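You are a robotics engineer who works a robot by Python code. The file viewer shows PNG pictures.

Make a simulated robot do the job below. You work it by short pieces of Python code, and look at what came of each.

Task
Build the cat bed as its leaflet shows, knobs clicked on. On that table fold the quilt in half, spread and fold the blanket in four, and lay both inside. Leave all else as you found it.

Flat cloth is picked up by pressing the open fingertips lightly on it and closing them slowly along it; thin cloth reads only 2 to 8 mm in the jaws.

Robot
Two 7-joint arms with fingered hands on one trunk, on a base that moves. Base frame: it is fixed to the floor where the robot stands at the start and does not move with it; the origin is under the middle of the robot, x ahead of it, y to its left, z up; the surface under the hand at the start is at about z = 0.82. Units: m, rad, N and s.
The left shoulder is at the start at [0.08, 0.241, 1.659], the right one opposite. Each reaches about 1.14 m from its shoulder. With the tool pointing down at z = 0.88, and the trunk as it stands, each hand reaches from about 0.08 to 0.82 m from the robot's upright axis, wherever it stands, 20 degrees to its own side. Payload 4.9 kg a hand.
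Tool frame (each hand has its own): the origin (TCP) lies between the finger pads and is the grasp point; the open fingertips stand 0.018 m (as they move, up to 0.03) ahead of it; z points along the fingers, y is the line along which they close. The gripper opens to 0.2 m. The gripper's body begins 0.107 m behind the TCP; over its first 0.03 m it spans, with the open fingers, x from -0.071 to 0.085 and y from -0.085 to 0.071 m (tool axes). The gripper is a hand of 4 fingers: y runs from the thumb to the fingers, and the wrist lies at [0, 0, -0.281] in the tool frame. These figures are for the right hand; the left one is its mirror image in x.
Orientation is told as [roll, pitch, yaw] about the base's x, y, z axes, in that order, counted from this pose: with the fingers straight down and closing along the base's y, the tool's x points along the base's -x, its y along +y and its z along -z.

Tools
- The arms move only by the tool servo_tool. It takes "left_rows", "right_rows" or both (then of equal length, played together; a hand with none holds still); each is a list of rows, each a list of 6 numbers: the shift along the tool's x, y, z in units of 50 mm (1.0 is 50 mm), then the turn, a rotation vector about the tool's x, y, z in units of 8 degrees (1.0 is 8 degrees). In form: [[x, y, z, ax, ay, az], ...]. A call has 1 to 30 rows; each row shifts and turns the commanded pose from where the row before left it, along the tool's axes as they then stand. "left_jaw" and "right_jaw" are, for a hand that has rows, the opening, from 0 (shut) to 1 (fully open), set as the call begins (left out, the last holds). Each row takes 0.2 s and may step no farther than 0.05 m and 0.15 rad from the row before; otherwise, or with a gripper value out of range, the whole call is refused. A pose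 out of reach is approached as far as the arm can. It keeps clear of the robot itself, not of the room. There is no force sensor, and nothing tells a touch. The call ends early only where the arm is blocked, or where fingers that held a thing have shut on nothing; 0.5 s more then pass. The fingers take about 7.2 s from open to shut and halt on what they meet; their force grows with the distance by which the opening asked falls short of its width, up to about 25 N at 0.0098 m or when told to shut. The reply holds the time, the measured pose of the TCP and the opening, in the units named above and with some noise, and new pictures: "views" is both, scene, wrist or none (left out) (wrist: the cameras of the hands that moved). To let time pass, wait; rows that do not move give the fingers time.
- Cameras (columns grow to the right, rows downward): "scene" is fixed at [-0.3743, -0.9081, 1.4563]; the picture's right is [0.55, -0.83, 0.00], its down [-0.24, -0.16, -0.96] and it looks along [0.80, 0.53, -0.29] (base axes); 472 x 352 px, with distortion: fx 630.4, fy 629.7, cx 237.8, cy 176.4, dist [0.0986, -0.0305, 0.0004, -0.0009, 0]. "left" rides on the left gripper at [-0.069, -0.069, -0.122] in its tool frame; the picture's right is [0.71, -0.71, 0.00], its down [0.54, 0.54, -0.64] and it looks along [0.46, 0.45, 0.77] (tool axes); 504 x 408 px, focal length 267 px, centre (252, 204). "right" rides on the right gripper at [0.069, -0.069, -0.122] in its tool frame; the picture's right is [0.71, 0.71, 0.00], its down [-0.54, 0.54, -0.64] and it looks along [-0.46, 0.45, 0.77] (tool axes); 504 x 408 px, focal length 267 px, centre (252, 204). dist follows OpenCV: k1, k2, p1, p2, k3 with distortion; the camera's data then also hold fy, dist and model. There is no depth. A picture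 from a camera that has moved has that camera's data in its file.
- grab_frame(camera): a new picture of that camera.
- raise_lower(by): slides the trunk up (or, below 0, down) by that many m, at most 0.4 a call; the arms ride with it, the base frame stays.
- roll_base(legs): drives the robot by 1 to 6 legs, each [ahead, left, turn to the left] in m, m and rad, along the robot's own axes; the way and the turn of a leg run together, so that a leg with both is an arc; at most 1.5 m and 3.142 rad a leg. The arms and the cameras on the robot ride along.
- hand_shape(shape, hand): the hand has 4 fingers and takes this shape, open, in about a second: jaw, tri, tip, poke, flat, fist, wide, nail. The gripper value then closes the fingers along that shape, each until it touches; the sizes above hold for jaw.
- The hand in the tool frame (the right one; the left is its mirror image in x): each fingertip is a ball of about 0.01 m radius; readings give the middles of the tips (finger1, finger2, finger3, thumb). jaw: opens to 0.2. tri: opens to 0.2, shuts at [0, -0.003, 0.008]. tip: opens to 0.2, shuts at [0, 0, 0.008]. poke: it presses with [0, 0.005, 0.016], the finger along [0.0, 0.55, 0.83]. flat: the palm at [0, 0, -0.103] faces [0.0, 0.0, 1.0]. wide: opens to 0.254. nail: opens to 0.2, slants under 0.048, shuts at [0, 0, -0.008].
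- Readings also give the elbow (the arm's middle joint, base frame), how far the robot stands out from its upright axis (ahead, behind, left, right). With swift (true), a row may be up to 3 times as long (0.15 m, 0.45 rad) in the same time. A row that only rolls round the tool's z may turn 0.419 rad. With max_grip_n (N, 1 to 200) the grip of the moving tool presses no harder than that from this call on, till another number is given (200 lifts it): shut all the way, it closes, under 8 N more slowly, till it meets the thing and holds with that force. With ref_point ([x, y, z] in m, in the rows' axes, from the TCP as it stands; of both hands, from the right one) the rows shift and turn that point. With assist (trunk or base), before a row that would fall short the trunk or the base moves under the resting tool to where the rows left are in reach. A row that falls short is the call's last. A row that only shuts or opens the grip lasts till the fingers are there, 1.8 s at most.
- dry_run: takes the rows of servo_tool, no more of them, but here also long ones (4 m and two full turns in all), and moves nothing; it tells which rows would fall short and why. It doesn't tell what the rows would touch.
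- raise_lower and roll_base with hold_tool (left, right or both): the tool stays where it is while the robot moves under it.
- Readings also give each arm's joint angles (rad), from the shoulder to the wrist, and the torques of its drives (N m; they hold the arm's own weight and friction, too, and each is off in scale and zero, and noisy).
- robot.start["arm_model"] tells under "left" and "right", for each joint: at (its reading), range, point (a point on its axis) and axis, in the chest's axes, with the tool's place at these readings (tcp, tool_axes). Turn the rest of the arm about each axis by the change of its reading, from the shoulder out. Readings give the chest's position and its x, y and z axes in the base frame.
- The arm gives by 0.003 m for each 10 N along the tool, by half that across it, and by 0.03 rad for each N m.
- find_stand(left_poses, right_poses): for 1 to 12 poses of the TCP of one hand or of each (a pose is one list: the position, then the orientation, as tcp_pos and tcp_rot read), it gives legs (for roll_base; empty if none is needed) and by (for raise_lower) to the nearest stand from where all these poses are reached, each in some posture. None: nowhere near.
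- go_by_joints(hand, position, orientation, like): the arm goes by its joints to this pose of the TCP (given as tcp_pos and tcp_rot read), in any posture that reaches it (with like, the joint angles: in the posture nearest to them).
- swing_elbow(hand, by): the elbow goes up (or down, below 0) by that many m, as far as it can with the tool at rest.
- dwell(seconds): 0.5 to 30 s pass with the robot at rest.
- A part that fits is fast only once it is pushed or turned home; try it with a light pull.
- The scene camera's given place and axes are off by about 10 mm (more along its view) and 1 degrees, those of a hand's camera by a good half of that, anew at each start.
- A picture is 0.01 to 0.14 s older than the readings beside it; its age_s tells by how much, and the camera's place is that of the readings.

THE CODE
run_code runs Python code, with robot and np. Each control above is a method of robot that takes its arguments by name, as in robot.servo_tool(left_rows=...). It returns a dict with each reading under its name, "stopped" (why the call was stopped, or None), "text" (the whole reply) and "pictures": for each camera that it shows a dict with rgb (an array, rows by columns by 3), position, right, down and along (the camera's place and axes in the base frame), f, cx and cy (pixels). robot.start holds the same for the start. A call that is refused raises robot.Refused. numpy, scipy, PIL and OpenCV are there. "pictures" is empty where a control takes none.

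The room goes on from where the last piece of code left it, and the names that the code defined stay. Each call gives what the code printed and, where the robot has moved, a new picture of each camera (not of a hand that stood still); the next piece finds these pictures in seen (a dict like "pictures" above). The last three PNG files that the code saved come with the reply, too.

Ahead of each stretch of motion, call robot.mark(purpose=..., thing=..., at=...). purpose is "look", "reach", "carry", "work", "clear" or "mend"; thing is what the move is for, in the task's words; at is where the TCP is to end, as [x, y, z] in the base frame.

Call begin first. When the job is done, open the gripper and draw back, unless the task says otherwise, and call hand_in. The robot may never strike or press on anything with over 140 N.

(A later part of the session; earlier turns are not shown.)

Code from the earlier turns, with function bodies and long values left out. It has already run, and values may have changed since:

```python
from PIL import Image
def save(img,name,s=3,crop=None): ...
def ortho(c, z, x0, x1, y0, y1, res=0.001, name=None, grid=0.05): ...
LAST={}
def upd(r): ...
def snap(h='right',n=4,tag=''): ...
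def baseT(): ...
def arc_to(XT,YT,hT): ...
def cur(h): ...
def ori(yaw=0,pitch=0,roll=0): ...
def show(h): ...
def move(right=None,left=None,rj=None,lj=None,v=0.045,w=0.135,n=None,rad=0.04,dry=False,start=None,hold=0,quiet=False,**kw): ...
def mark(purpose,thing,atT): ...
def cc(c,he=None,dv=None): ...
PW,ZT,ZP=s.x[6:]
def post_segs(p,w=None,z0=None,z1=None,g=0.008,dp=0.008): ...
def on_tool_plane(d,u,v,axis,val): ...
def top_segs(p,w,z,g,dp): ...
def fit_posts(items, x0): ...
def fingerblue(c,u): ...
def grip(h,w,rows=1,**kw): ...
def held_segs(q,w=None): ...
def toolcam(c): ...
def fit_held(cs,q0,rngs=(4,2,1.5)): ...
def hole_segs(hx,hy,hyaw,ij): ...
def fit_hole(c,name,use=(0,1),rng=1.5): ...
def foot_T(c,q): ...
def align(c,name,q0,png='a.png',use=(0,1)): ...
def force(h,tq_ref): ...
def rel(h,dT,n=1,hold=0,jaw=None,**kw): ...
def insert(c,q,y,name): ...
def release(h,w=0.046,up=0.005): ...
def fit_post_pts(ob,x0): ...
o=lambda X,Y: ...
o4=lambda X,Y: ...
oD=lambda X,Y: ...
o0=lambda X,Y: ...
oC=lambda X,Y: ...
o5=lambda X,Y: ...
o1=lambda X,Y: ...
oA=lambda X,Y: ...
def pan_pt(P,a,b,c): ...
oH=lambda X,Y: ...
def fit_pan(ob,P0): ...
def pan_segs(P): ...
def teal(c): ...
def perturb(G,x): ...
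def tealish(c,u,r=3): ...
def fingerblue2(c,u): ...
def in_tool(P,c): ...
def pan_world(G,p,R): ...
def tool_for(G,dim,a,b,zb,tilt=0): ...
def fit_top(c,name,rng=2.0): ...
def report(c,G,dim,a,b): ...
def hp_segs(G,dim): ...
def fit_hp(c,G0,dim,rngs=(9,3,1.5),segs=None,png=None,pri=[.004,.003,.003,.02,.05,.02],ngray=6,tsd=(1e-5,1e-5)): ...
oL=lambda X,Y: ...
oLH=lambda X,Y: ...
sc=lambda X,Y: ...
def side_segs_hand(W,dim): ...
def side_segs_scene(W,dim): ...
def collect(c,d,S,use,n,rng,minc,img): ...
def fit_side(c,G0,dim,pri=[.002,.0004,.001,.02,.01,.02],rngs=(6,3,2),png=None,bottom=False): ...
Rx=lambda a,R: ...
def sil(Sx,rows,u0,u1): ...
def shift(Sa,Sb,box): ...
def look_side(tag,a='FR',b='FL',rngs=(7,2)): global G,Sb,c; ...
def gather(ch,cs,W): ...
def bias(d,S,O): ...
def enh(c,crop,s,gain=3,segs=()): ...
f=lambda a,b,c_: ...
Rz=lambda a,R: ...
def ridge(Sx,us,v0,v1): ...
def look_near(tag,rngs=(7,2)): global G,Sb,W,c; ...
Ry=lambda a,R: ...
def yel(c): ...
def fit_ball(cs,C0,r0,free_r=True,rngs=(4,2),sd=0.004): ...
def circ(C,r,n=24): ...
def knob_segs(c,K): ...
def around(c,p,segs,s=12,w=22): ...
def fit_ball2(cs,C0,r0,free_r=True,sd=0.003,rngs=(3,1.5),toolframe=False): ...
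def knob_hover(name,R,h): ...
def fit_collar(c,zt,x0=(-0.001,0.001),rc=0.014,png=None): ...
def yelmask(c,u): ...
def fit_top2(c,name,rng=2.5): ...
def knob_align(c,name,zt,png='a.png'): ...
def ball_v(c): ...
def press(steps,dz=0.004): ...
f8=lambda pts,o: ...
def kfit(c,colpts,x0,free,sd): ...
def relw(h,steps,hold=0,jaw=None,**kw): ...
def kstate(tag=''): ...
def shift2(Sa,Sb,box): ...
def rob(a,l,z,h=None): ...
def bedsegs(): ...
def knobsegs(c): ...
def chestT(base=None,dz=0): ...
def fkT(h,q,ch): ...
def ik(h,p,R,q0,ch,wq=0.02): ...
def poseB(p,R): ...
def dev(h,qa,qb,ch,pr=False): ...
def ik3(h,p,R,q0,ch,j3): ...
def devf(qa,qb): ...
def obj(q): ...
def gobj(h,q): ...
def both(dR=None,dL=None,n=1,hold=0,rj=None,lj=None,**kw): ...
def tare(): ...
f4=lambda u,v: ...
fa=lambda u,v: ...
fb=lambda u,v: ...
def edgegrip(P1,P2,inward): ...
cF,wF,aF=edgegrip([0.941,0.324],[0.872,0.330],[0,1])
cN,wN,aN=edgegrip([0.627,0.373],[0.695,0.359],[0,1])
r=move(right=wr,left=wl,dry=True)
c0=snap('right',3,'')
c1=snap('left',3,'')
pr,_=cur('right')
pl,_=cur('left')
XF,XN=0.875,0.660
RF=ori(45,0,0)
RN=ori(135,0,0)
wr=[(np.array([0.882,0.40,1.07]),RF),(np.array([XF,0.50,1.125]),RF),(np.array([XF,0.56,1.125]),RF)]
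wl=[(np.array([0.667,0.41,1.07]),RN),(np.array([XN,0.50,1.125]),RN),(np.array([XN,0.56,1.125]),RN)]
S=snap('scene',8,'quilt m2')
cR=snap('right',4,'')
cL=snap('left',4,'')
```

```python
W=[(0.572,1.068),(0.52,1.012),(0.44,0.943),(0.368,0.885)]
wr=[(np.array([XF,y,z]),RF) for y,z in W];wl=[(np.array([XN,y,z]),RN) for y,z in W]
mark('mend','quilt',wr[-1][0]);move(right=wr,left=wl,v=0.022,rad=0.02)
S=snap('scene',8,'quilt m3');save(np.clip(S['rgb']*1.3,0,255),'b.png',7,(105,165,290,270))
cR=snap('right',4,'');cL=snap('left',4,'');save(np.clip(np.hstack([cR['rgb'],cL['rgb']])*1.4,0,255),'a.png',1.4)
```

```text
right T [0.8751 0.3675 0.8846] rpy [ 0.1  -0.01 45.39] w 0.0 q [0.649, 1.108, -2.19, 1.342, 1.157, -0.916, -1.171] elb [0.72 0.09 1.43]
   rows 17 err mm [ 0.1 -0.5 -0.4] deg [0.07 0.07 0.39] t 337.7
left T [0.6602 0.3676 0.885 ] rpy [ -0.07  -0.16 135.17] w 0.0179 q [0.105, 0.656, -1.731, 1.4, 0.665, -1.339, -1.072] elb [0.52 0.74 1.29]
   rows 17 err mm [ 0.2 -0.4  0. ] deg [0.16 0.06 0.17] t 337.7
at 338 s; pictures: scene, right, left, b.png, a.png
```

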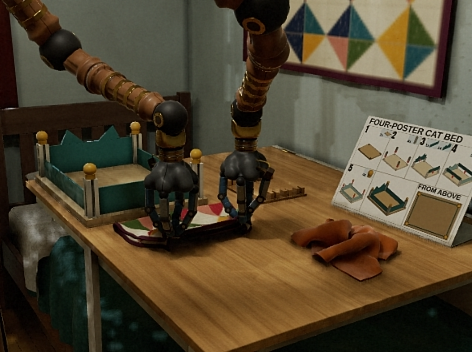

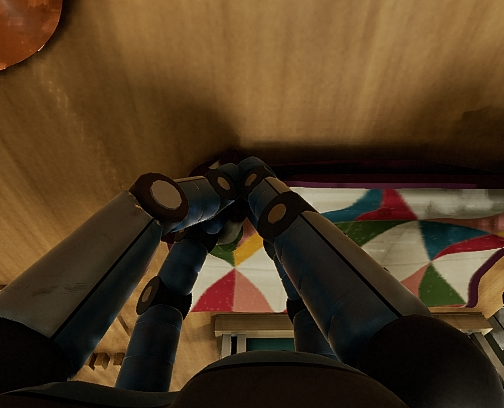

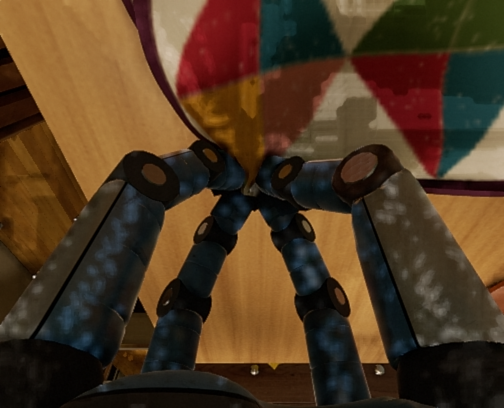

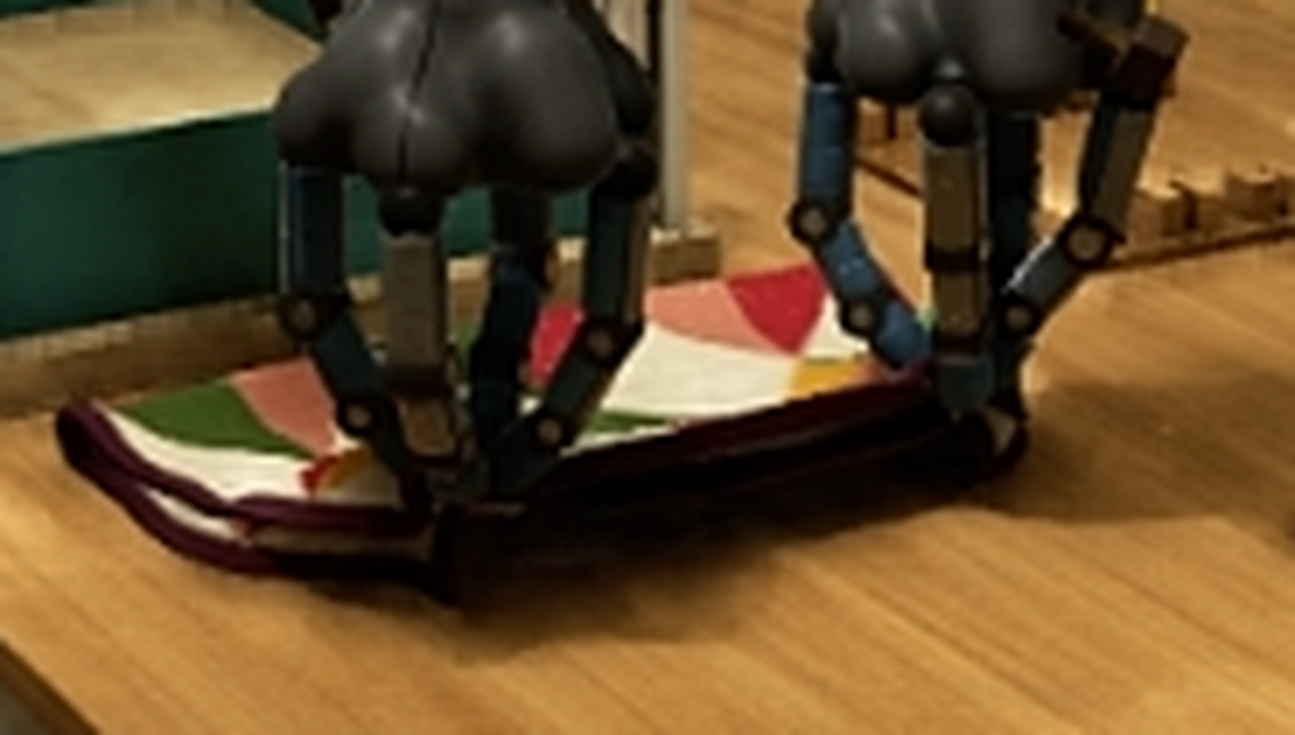

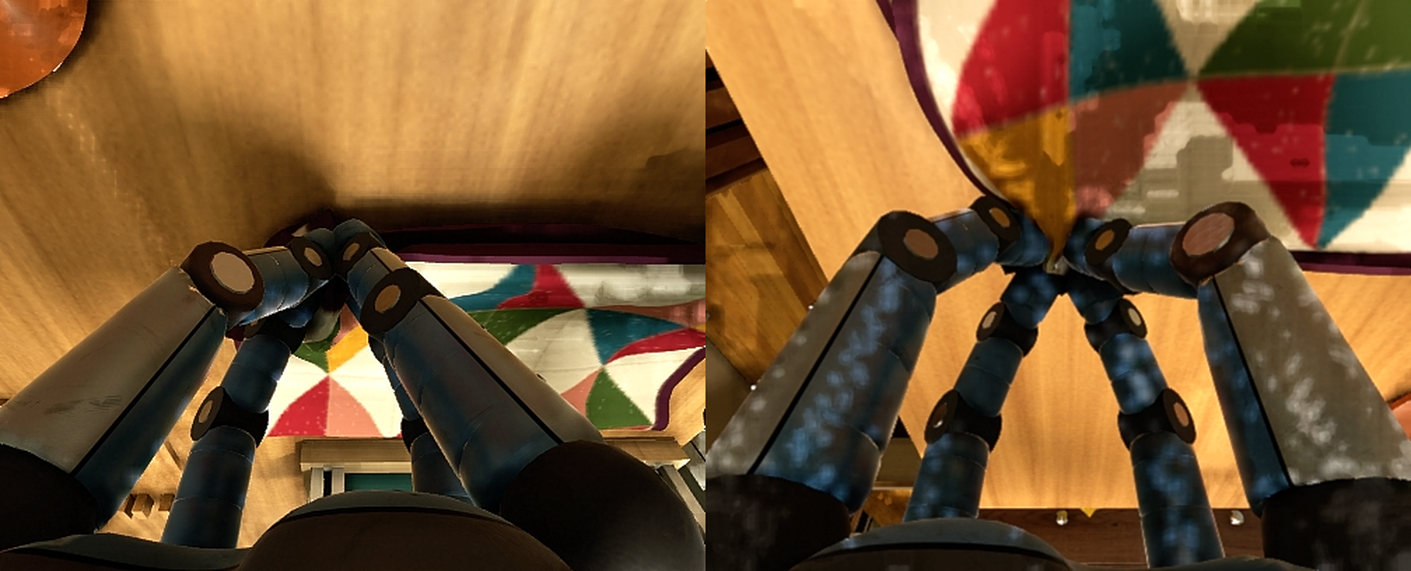

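```python
Wn=[(0.0,0.368,0.893),(0.02,0.364,0.872),(0.04,0.36,0.853),(0.01,0.358,0.852),(-0.012,0.357,0.852),(-0.035,0.356,0.852)]
Wf=[(0.0,0.372,0.90),(0.02,0.372,0.905),(0.04,0.372,0.905),(0.01,0.366,0.887),(-0.012,0.361,0.869),(-0.035,0.357,0.853)]
wl=[(np.array([XN+a,y,z]),RN) for a,y,z in Wn];wr=[(np.array([XF+a,y,z]),RF) for a,y,z in Wf]
mark('mend','quilt',wr[-1][0]);move(right=wr,left=wl,v=0.016,rad=0.008)
S=snap('scene',8,'quilt m4');save(np.clip(S['rgb']*1.3,0,255),'b.png',7,(105,165,290,270))
cR=snap('right',4,'');cL=snap('left',4,'');save(np.clip(np.hstack([cR['rgb'],cL['rgb']])*1.4,0,255),'a.png',1.4)
```

```text
right T [0.8404 0.3567 0.8532] rpy [ 0.19  0.05 44.9 ] w 0.0 q [0.679, 1.066, -2.246, 1.358, 1.087, -0.88, -1.112] elb [0.7  0.08 1.41]
   rows 12 err mm [ 0.4 -0.3  0.2] deg [ 0.1   0.17 -0.1 ] t 340.6
left T [0.6247 0.3548 0.8524] rpy [  0.24   0.05 135.06] w 0.0179 q [0.079, 0.607, -1.759, 1.358, 0.623, -1.285, -1.038] elb [0.5  0.73 1.28]
   rows 12 err mm [-0.3 -1.2  0.4] deg [-0.21  0.14  0.06] t 340.6
at 341 s; pictures: scene, right, left, b.png, a.png
```

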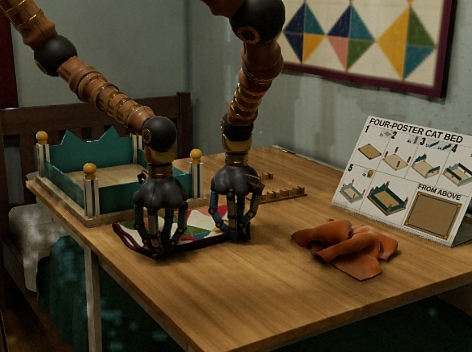

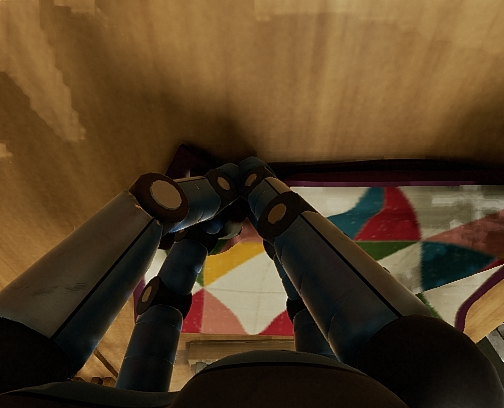

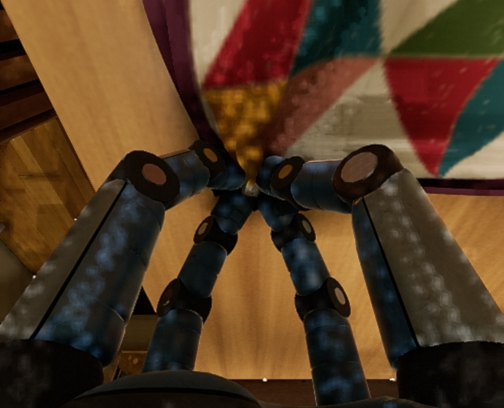

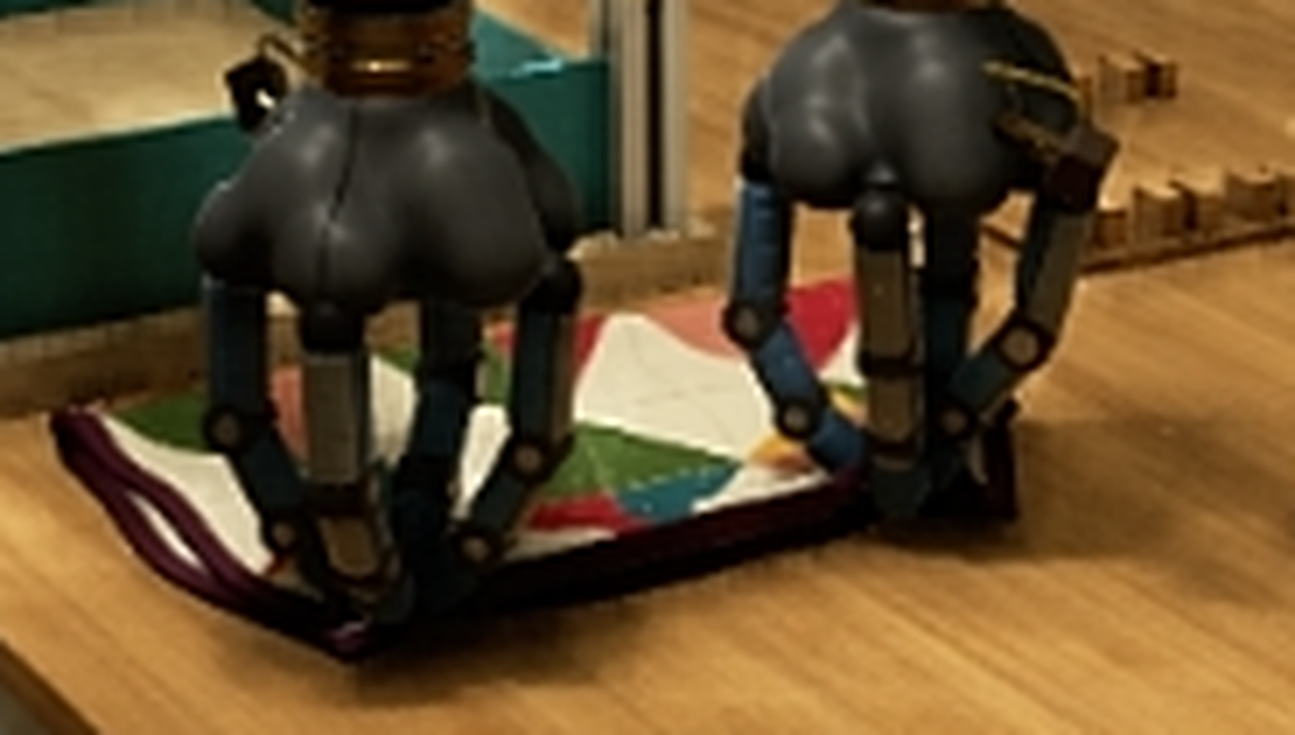

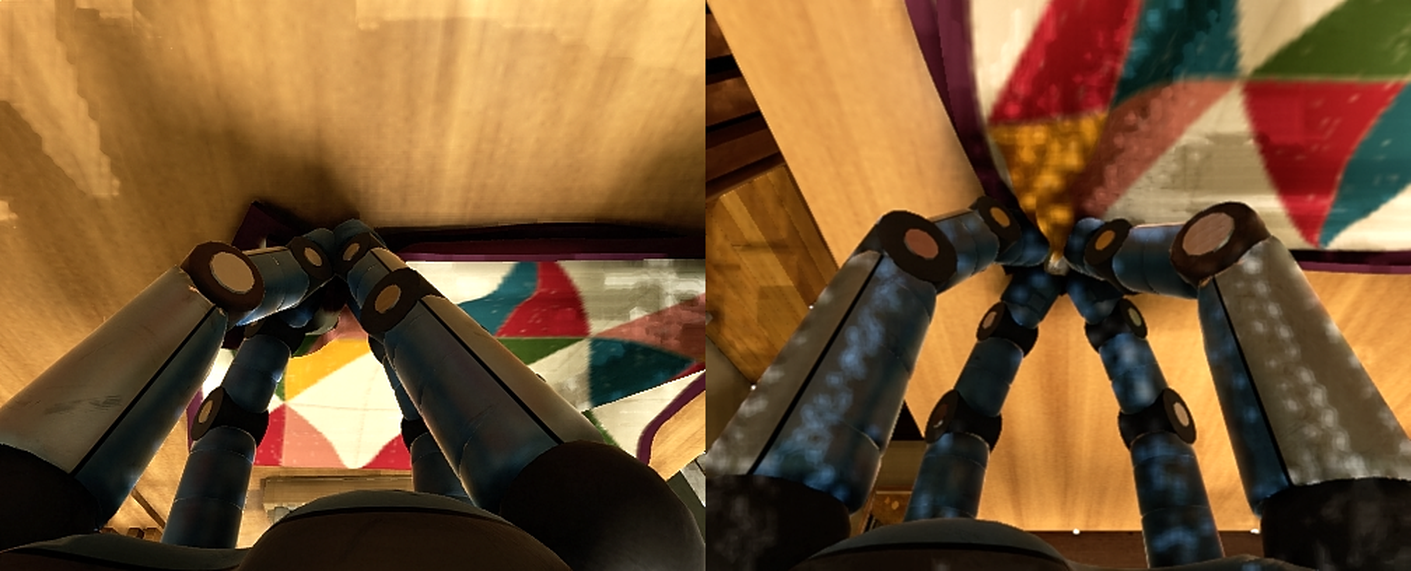

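```python
both([0.008,0,0.8455-cur('right')[0][2]],[0.008,0,0.8455-cur('left')[0][2]],2);
mark('clear','quilt',[0.87,0.34,0.93])
both([0.021,-0.018,-0.001],[-0.019,-0.018,-0.001],12,hold=1,rj=0.078,lj=0.078)
pr,_=cur('right');pl,_=cur('left')
move(right=[(pr+[0,0,0.04],RF),(pr+[0.03,-0.03,0.13],RF)],left=[(pl+[0,0,0.04],RN),(pl+[0.0,0.0,0.14],RN)],v=0.035,rad=0.02)
S=snap('scene',8,'quilt m5');save(np.clip(S['rgb']*1.2,0,255),'b.png',7,(105,175,290,270))
cR=snap('right',4,'');cL=snap('left',4,'')
Image.fromarray(np.hstack([ortho(cc(c_),ZT+.006,0.53,1.0,0.27,0.65,0.0008,None,0.05) for c_ in(S,cR,cL)])).save('a.png')
```

```text
right [0.8472 0.3564 0.8456] w 0.0 F [-0.7  0.5 -1. ] tipz [0.0131 0.0073 0.0066 0.0084]
left [0.6323 0.3549 0.8461] w 0.0179 F [5.5 1.3 4.3] tipz [0.0065 0.0072 0.0078 0.0045]
right [0.869  0.3385 0.8449] w 0.076 F [-0.5  0.4  2.9] tipz [0.0084 0.0089 0.0086 0.0094]
left [0.6128 0.3377 0.8448] w 0.0792 F [4.6 2.5 5.9] tipz [0.0096 0.0084 0.0085 0.0084]
right T [0.8993 0.3095 0.9745] rpy [-0.32  0.29 44.89] w 0.0772 q [0.78, 1.276, -2.183, 1.531, 1.232, -0.981, -1.196] elb [0.72 0.02 1.5 ]
   rows 6 err mm [ 0.3  1.1 -0.4] deg [-0.43 -0.02 -0.1 ] t 346.3
left T [0.6128 0.3369 0.9841] rpy [  0.34   0.05 135.1 ] w 0.0768 q [0.119, 0.684, -1.724, 1.682, 0.674, -1.555, -0.92] elb [0.53 0.75 1.3 ]
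   rows 6 err mm [ 0.  -0.8 -0.7] deg [-0.28  0.2   0.1 ] t 346.3
at 346 s; pictures: scene, right, left, b.png, a.png
```

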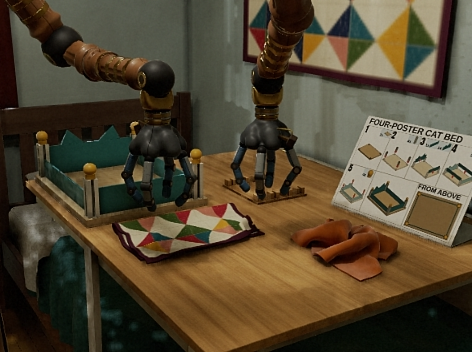

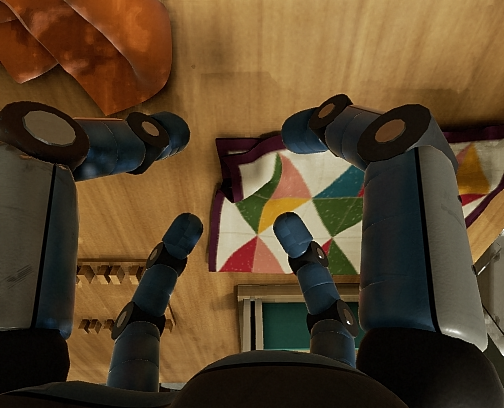

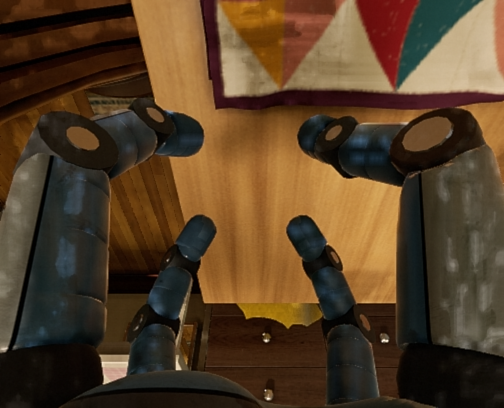

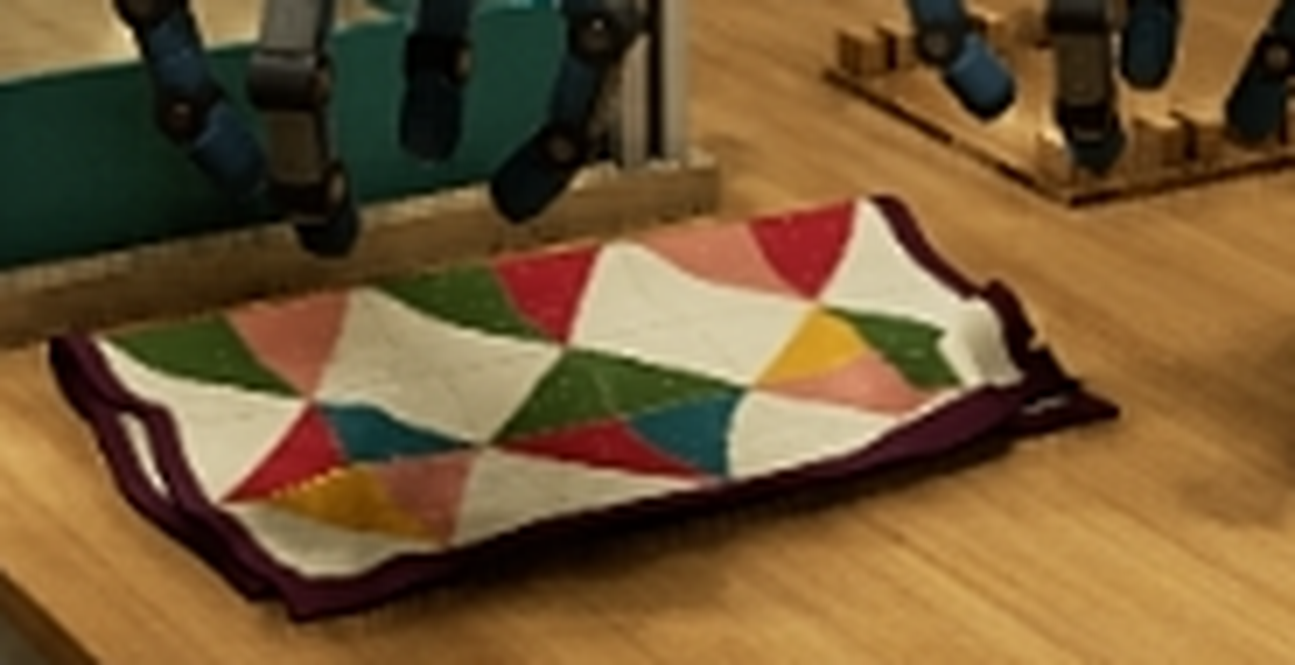

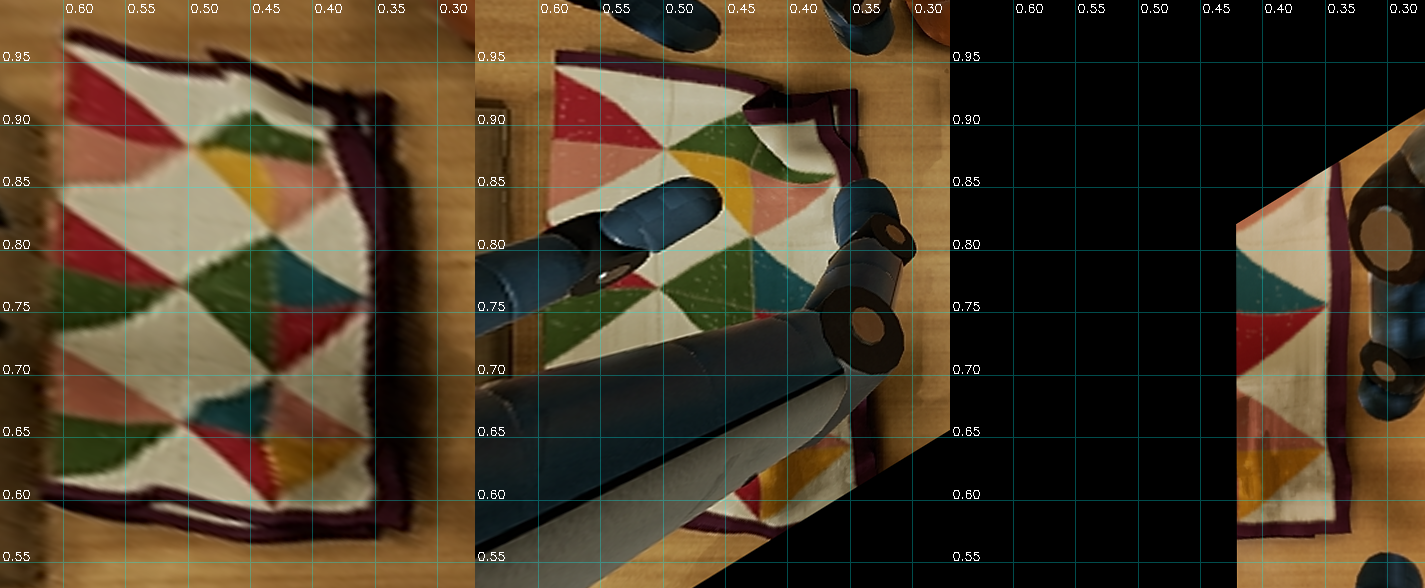

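```python
SQ=S
leg=arc_to(0.225,0.15,0);print(leg)
mark('reach','blanket',[0.87,-0.12,0.975])
r=upd(robot.roll_base(legs=[leg]));print(r['stopped'],baseT());show('right');show('left')
RA=ori(-45,0,0);RBk=ori(165,0,0)
wr=[(np.array([0.945,0.03,1.04]),RA)];wl=[(np.array([0.80,0.22,1.04]),ori(140,0,0)),(np.array([1.01,0.31,1.04]),RBk)]
r=move(right=wr,left=wl,dry=True)
```

```text
[-0.024412832049074323, -0.2897293465973619, -0.20466171571467878]
None (np.float64(0.2307916770520411), np.float64(0.15176564763972894), np.float64(0.03791351768857637))
right T [ 0.8636 -0.1158  0.9747] rpy [-0.38  0.41 33.07] w 0.0772 q [0.778, 1.276, -2.183, 1.532, 1.23, -0.983, -1.192] elb [ 0.63 -0.36  1.5 ]
left T [ 0.59   -0.0298  0.9841] rpy [  0.43   0.06 123.27] w 0.0768 q [0.122, 0.684, -1.726, 1.684, 0.675, -1.557, -0.922] elb [0.59 0.39 1.3 ]
15 rows: every row is in reach
left fingertips at the last pose, as now bent (base frame): [[1.011, -0.085, 1.032], [1.019, -0.154, 1.033], [1.087, -0.145, 1.033], [1.079, -0.078, 1.033]]
right fingertips at the last pose, as now bent (base frame): [[0.86, -0.301, 1.032], [0.923, -0.328, 1.032], [0.896, -0.392, 1.032], [0.833, -0.364, 1.031]]
at 349 s; pictures: scene, right, left
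```

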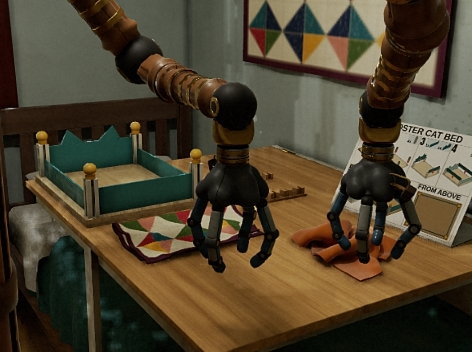

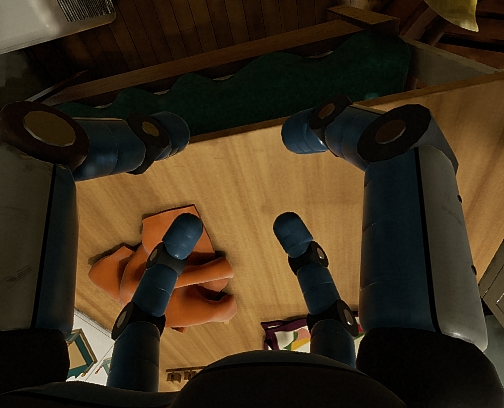

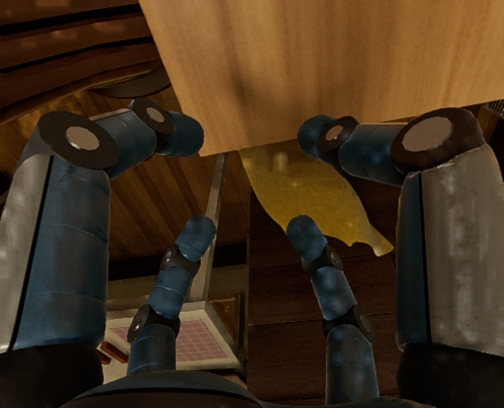

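```python
RA=ori(45,0,0)
wr=[(np.array([0.945,0.04,1.06]),RA)];wl=[(np.array([0.80,0.22,1.05]),ori(140,0,0)),(np.array([1.0,0.315,1.06]),RBk)]
mark('reach','blanket',[0.945,0.04,0.92])
move(right=wr,left=wl,rj=0.065,lj=0.065)
h1=snap('right',4,'bl high');h2=snap('left',4,'bl high')
r=upd(robot.raise_lower(by=-0.14));print(r['stopped']);show('right');show('left')
cR=snap('right',6,'bl hover');cL=snap('left',6,'bl hover');S=snap('scene',6,'bl hover')
save(np.vstack([np.hstack([h1['rgb'][:300],h2['rgb'][:300]]),np.hstack([cR['rgb'][:300],cL['rgb'][:300]])]),'b.png',1.4)
Image.fromarray(np.hstack([ortho(cc(cR),ZT+.004,0.90,1.12,-0.04,0.18,0.00033,None,0.02),ortho(cc(cL),ZT+.004,0.92,1.14,0.16,0.38,0.00033,None,0.02)])).save('a.png')
```

```text
right T [0.9448 0.0393 1.0604] rpy [ 0.08  0.08 44.74] w 0.0647 q [0.469, 1.333, -1.998, 1.395, 1.388, -1.115, -1.333] elb [ 0.71 -0.25  1.53]
   rows 15 err mm [-0.2 -0.7  0.4] deg [-0.    0.11 -0.26] t 352.2
left T [0.9998 0.3132 1.0605] rpy [  0.01  -0.09 164.84] w 0.0647 q [0.52, 0.974, -1.433, 1.208, 0.965, -1.473, -1.162] elb [0.65 0.54 1.4 ]
   rows 15 err mm [-0.2 -1.8  0.5] deg [ 0.02  0.09 -0.16] t 352.2
None
right T [0.9435 0.0391 0.9208] rpy [ 0.06  0.03 44.73] w 0.0647 q [0.471, 1.339, -2.002, 1.398, 1.391, -1.114, -1.33] elb [ 0.71 -0.25  1.39]
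left T [0.9996 0.3139 0.9216] rpy [ -0.07   0.12 164.81] w 0.0647 q [0.524, 0.984, -1.449, 1.211, 0.976, -1.466, -1.155] elb [0.65 0.54 1.27]
at 354 s; pictures: scene, right, left, b.png, a.png
```

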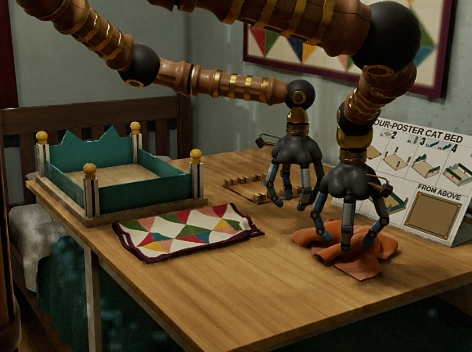

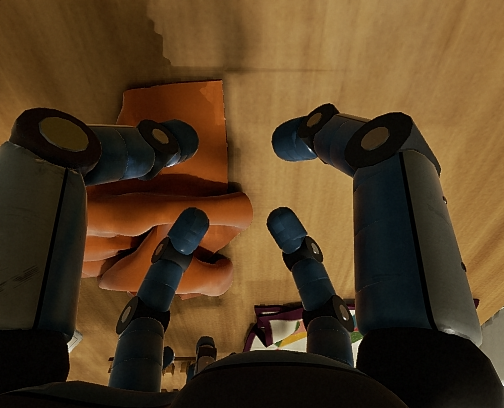

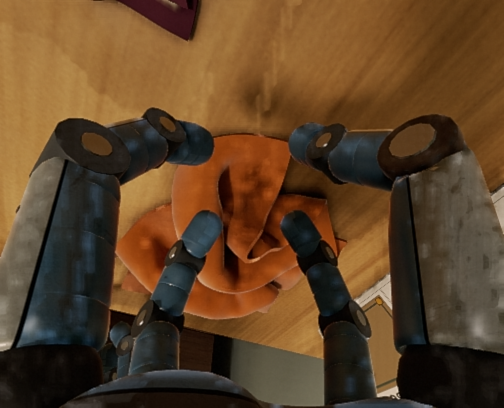

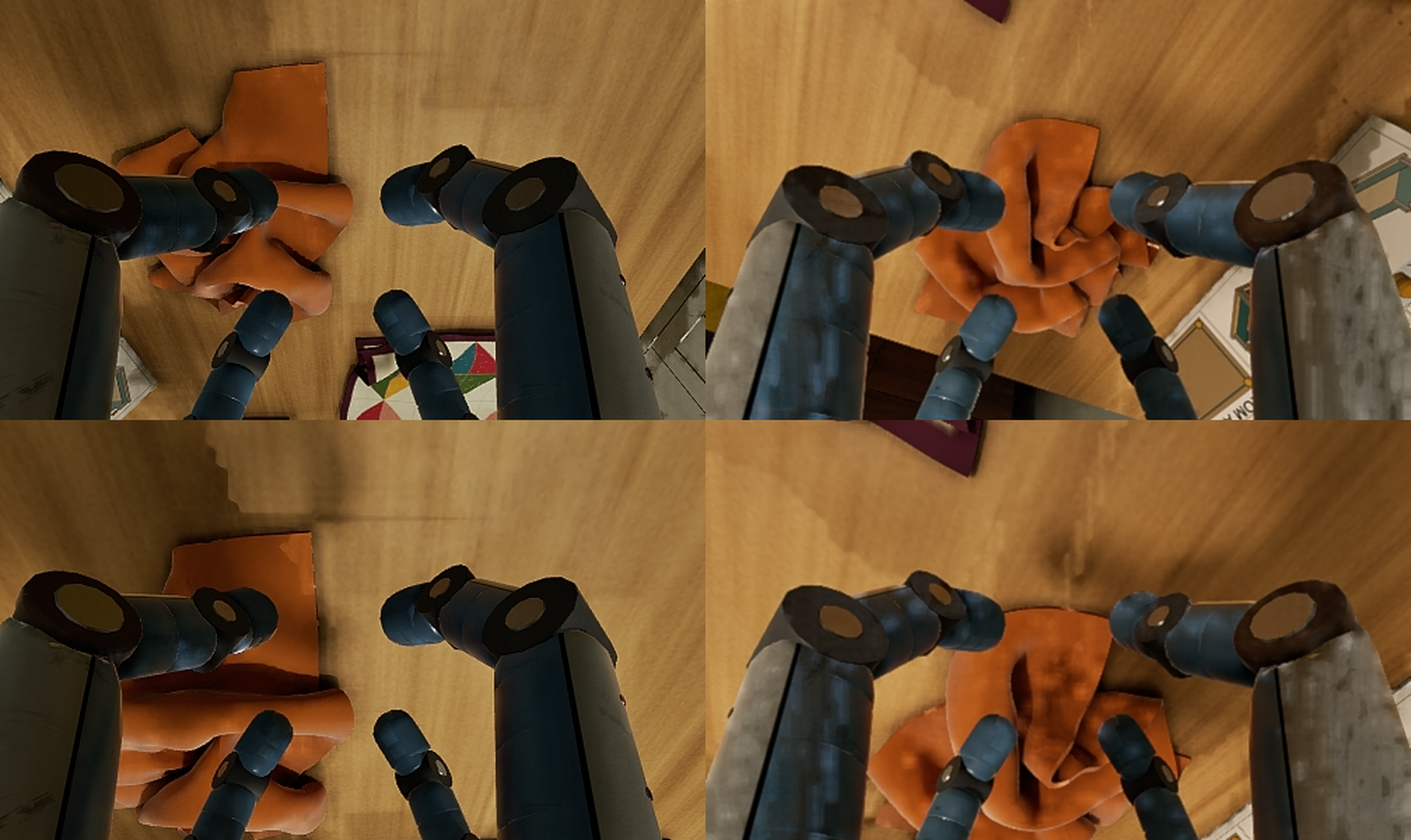

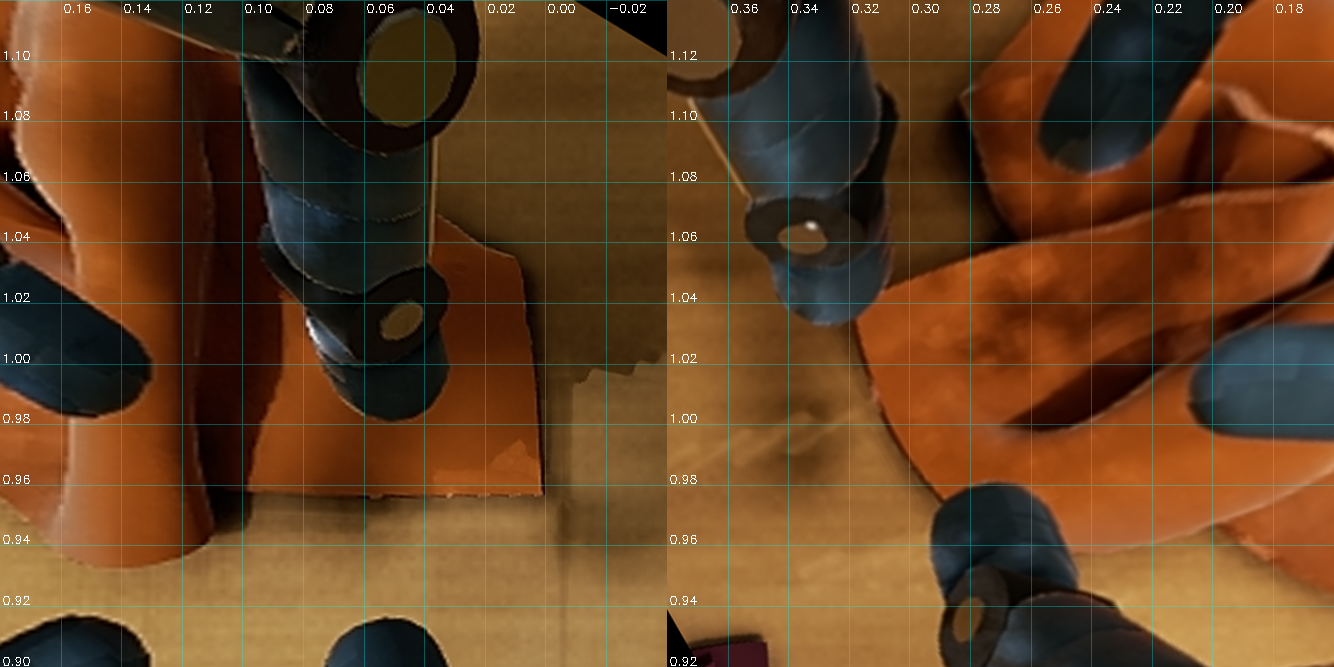

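```python
cA,wA,aA=edgegrip([0.972,0.011],[0.972,0.071],[1,0]);cB,wB,aB=edgegrip([1.033,0.306],[0.987,0.278],[0.5,-1]);print(cA,wA,aA,cB,wB,aB)
RA=ori(45+aA,0,0);RBk=ori(aB-135,0,0)
mark('reach','blanket',np.r_[cA,0.841])
move(right=[(np.r_[cA,0.88],RA),(np.r_[cA,0.849],RA)],left=[(np.r_[cB,0.88],RBk),(np.r_[cB,0.849],RBk)],rj=wA,lj=wB,v=0.025,rad=0.015);tare()
both([0,0,0.8388-cur('right')[0][2]],[0,0,0.8388-cur('left')[0][2]],3)
cR=snap('right',4,'');cL=snap('left',4,'');save(np.hstack([cR['rgb'][40:300,100:390],cL['rgb'][40:300,110:400]]),'a.png',2.3)
```

```text
[0.942 0.041] 0.0648528137423857 -0.0 [0.996 0.315] 0.056157731058638985 -58.67130713219583
right T [0.9421 0.0405 0.8483] rpy [ 0.2   0.11 45.23] w 0.0647 q [0.419, 1.237, -2.039, 1.251, 1.363, -1.037, -1.391] elb [ 0.7  -0.23  1.34]
   rows 4 err mm [ 0.1 -0.5 -0.7] deg [0.06 0.22 0.23] t 355.7
left T [0.9956 0.3143 0.8481] rpy [  0.01  -0.11 166.34] w 0.0566 q [0.469, 0.92, -1.452, 1.056, 0.941, -1.351, -1.192] elb [0.65 0.52 1.24]
   rows 4 err mm [-0.4 -0.7 -0.9] deg [0.02 0.1  0.01] t 355.7
right [0.9437 0.0406 0.8412] w 0.0647 F [0.1 1.5 4.3] tipz [0.0085 0.008  0.0083 0.0075]
left [0.996  0.3144 0.8409] w 0.0569 F [-1.8 -0.9  8. ] tipz [0.0087 0.0079 0.0075 0.0079]
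at 357 s; pictures: scene, right, left, a.png
```

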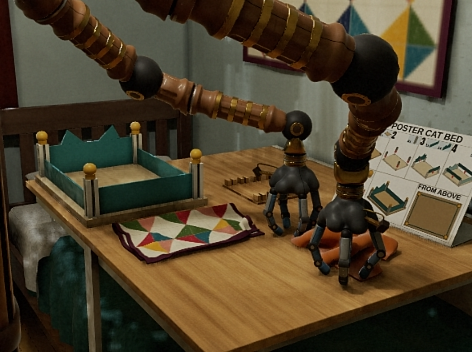

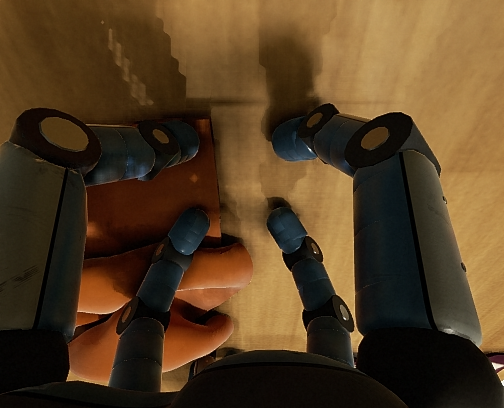

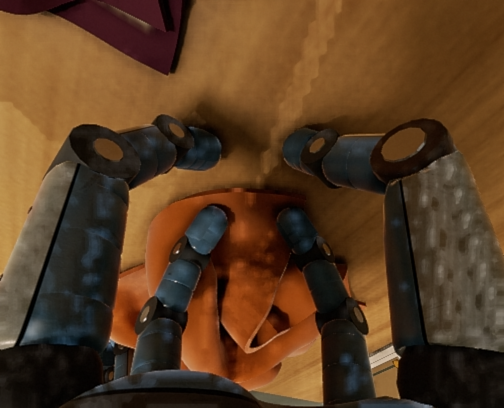

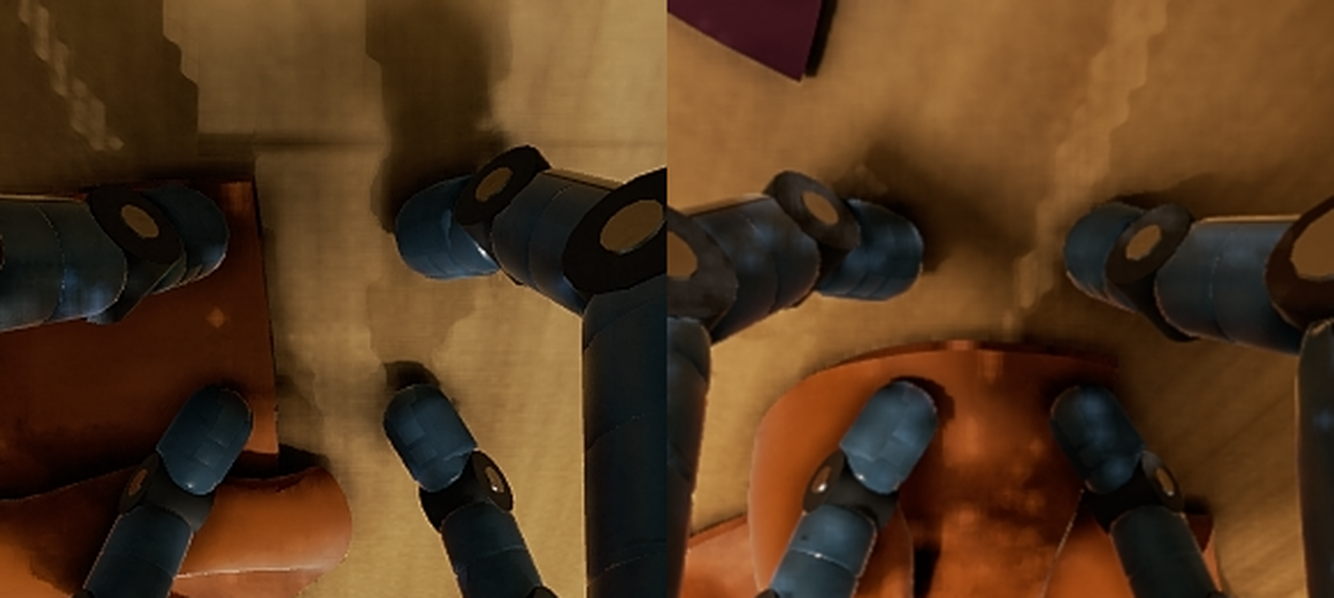

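```python
mark('work','blanket',np.r_[cA,0.98])
both([0.008,0,0],[0.004,-0.006,0],9,hold=4,rj=0,lj=0);print(LAST['right_fingertips'],LAST['left_fingertips'])
pr,_=cur('right');pl,_=cur('left')
move(right=[(pr+[-0.01,0,0.04],RA),(np.array([0.89,0.02,0.98]),ori(35,0,0))],left=[(pl+[0,0,0.04],RBk),(np.array([0.98,0.33,0.98]),ori(170,0,0))],v=0.025,rad=0.02)
S=snap('scene',8,'bl lift1');save(np.clip(S['rgb']*1.2,0,255),'b.png',5.5,(220,130,440,310))
cR=snap('right',4,'');cL=snap('left',4,'');save(np.clip(np.hstack([cR['rgb'],cL['rgb']])*1.2,0,255),'a.png',1.4)
```

```text
right [0.9501 0.0411 0.8422] w 0.0016 F [-3.5  0.1  6.4] tipz [0.0096 0.0109 0.0047 0.008 ]
left [1.0003 0.3105 0.8433] w 0.0 F [-3.4  2.2 15.8] tipz [0.0116 0.0081 0.0108 0.0108]
[[0.0073, 0.001, 0.0096], [-0.0045, 0.0059, 0.0109], [-0.0161, 0.0003, 0.0047], [0.0002, -0.0092, 0.008]] [[-0.0078, 0.0052, 0.0116], [-0.0003, 0.0169, 0.0081], [0.011, -0.0001, 0.0108], [0.0002, -0.0059, 0.0108]]
right T [0.89   0.0199 0.9775] rpy [ 0.06 -0.09 35.07] w 0.0016 q [0.604, 1.419, -1.991, 1.681, 1.354, -1.173, -1.03] elb [ 0.69 -0.31  1.42]
   rows 8 err mm [-0.  -0.1 -2.5] deg [ 0.1  -0.04  0.07] t 364.3
left T [0.9799 0.3289 0.9752] rpy [  0.15  -0.02 170.15] w 0.0 q [0.616, 0.995, -1.422, 1.388, 0.977, -1.588, -1.021] elb [0.64 0.58 1.27]
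   rows 8 err mm [-0.1 -1.1 -4.8] deg [-0.14  0.05  0.15] t 364.3
at 367 s; pictures: scene, right, left, b.png, a.png
```

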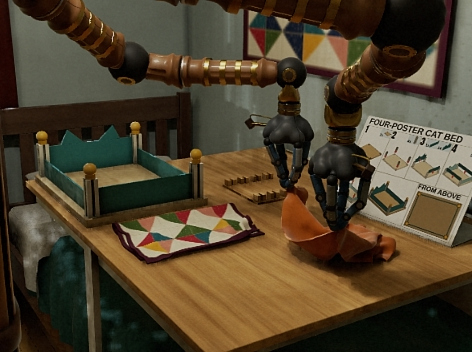

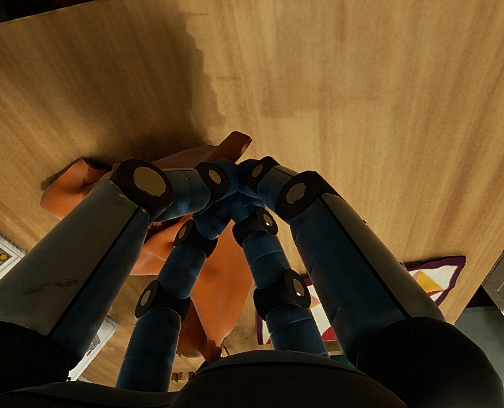

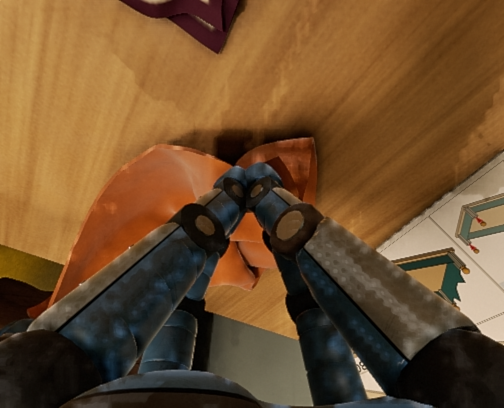

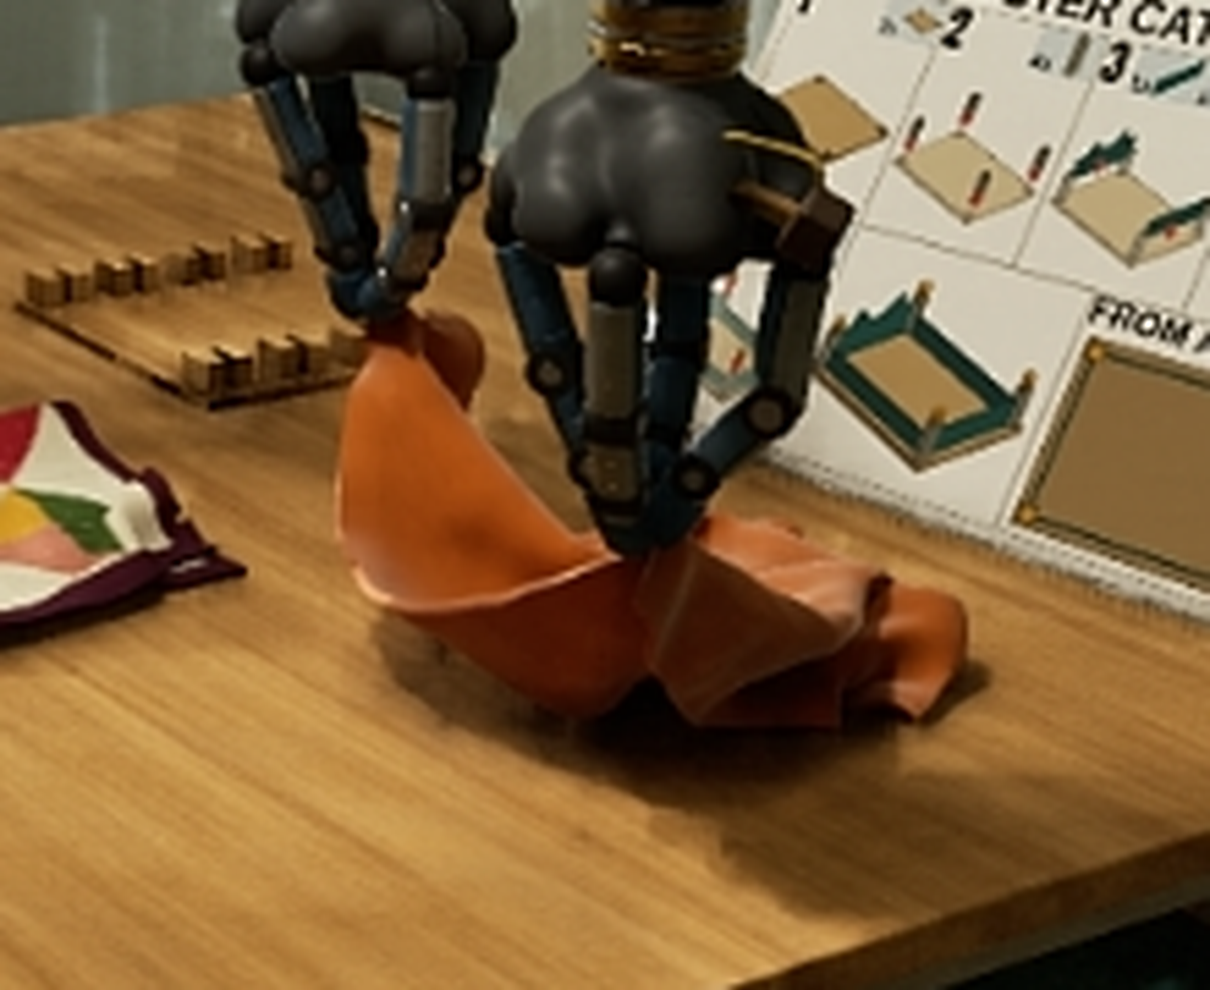

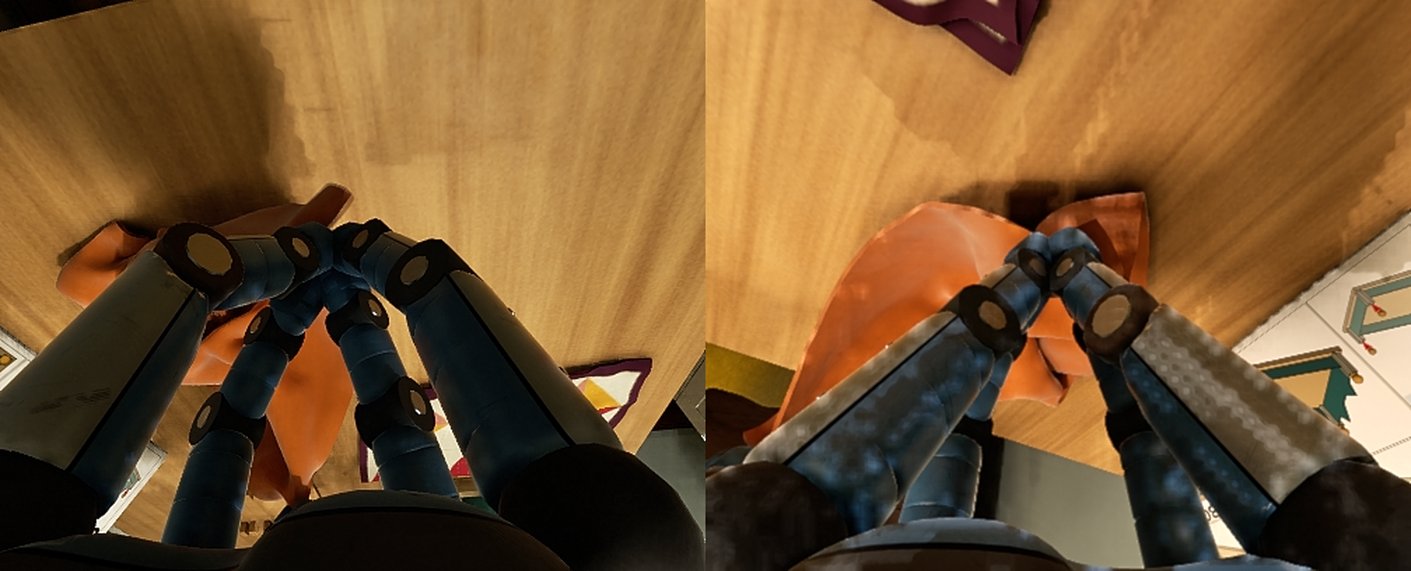

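```python
mark('work','blanket',[0.64,0.02,1.27])
r=upd(robot.raise_lower(by=0.12));print(r['stopped'],LAST['right_gripper_width'],LAST['left_gripper_width'])
RNr=Ry(10,ori(-45,0,0));RFl=Ry(-10,ori(135,0,0));print(RNr[:,2],RFl[:,2])
wr=[(np.array([0.82,-0.01,1.19]),ori(15,0,0)),(np.array([0.72,-0.02,1.26]),Ry(5,ori(-15,0,0))),(np.array([0.645,0.02,1.275]),RNr)]
wl=[(np.array([0.99,0.28,1.19]),ori(160,0,0)),(np.array([1.0,0.185,1.26]),Ry(-5,ori(148,0,0))),(np.array([0.995,0.02,1.275]),RFl)]
r=move(right=wr,left=wl,dry=True)
if 'every row' in r['text']:
    move(right=wr,left=wl,v=0.028,hold=3)
    S=snap('scene',8,'bl lift2');save(np.clip(S['rgb']*1.2,0,255),'b.png',3.2,(130,0,472,320))
    cR=snap('right',4,'');cL=snap('left',4,'');save(np.clip(np.hstack([cR['rgb'],cL['rgb']])*1.2,0,255),'a.png',1.4)
```

```text
None 0.0016 0.0
[-0.17364818  0.         -0.98480775] [ 0.17364818  0.         -0.98480775]
13 rows: every row is in reach
left fingertips at the last pose, as now bent (base frame): [[0.917, -0.372, 1.263], [0.908, -0.381, 1.265], [0.928, -0.386, 1.266], [0.929, -0.373, 1.265]]
right fingertips at the last pose, as now bent (base frame): [[0.595, -0.227, 1.266], [0.603, -0.236, 1.263], [0.605, -0.249, 1.268], [0.589, -0.238, 1.268]]
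right T [0.6455 0.0209 1.2749] rpy [ -7.35   7.15 -45.43] w 0.0016 q [0.798, 1.587, -1.803, 2.367, 1.592, -1.403, 0.764] elb [ 0.65 -0.38  1.63]
   rows 20 err mm [ 0.5  0.9 -0.1] deg [-0.1   0.24  0.04] t 374.9
left T [0.9952 0.0202 1.2747] rpy [ -7.15   6.7  134.58] w 0.0 q [0.073, 1.279, -1.337, 1.293, 1.061, -1.639, -1.211] elb [0.74 0.38 1.51]
   rows 20 err mm [ 0.2  0.2 -0.3] deg [0.28 0.22 0.02] t 374.9
at 378 s; pictures: scene, right, left, b.png, a.png
```

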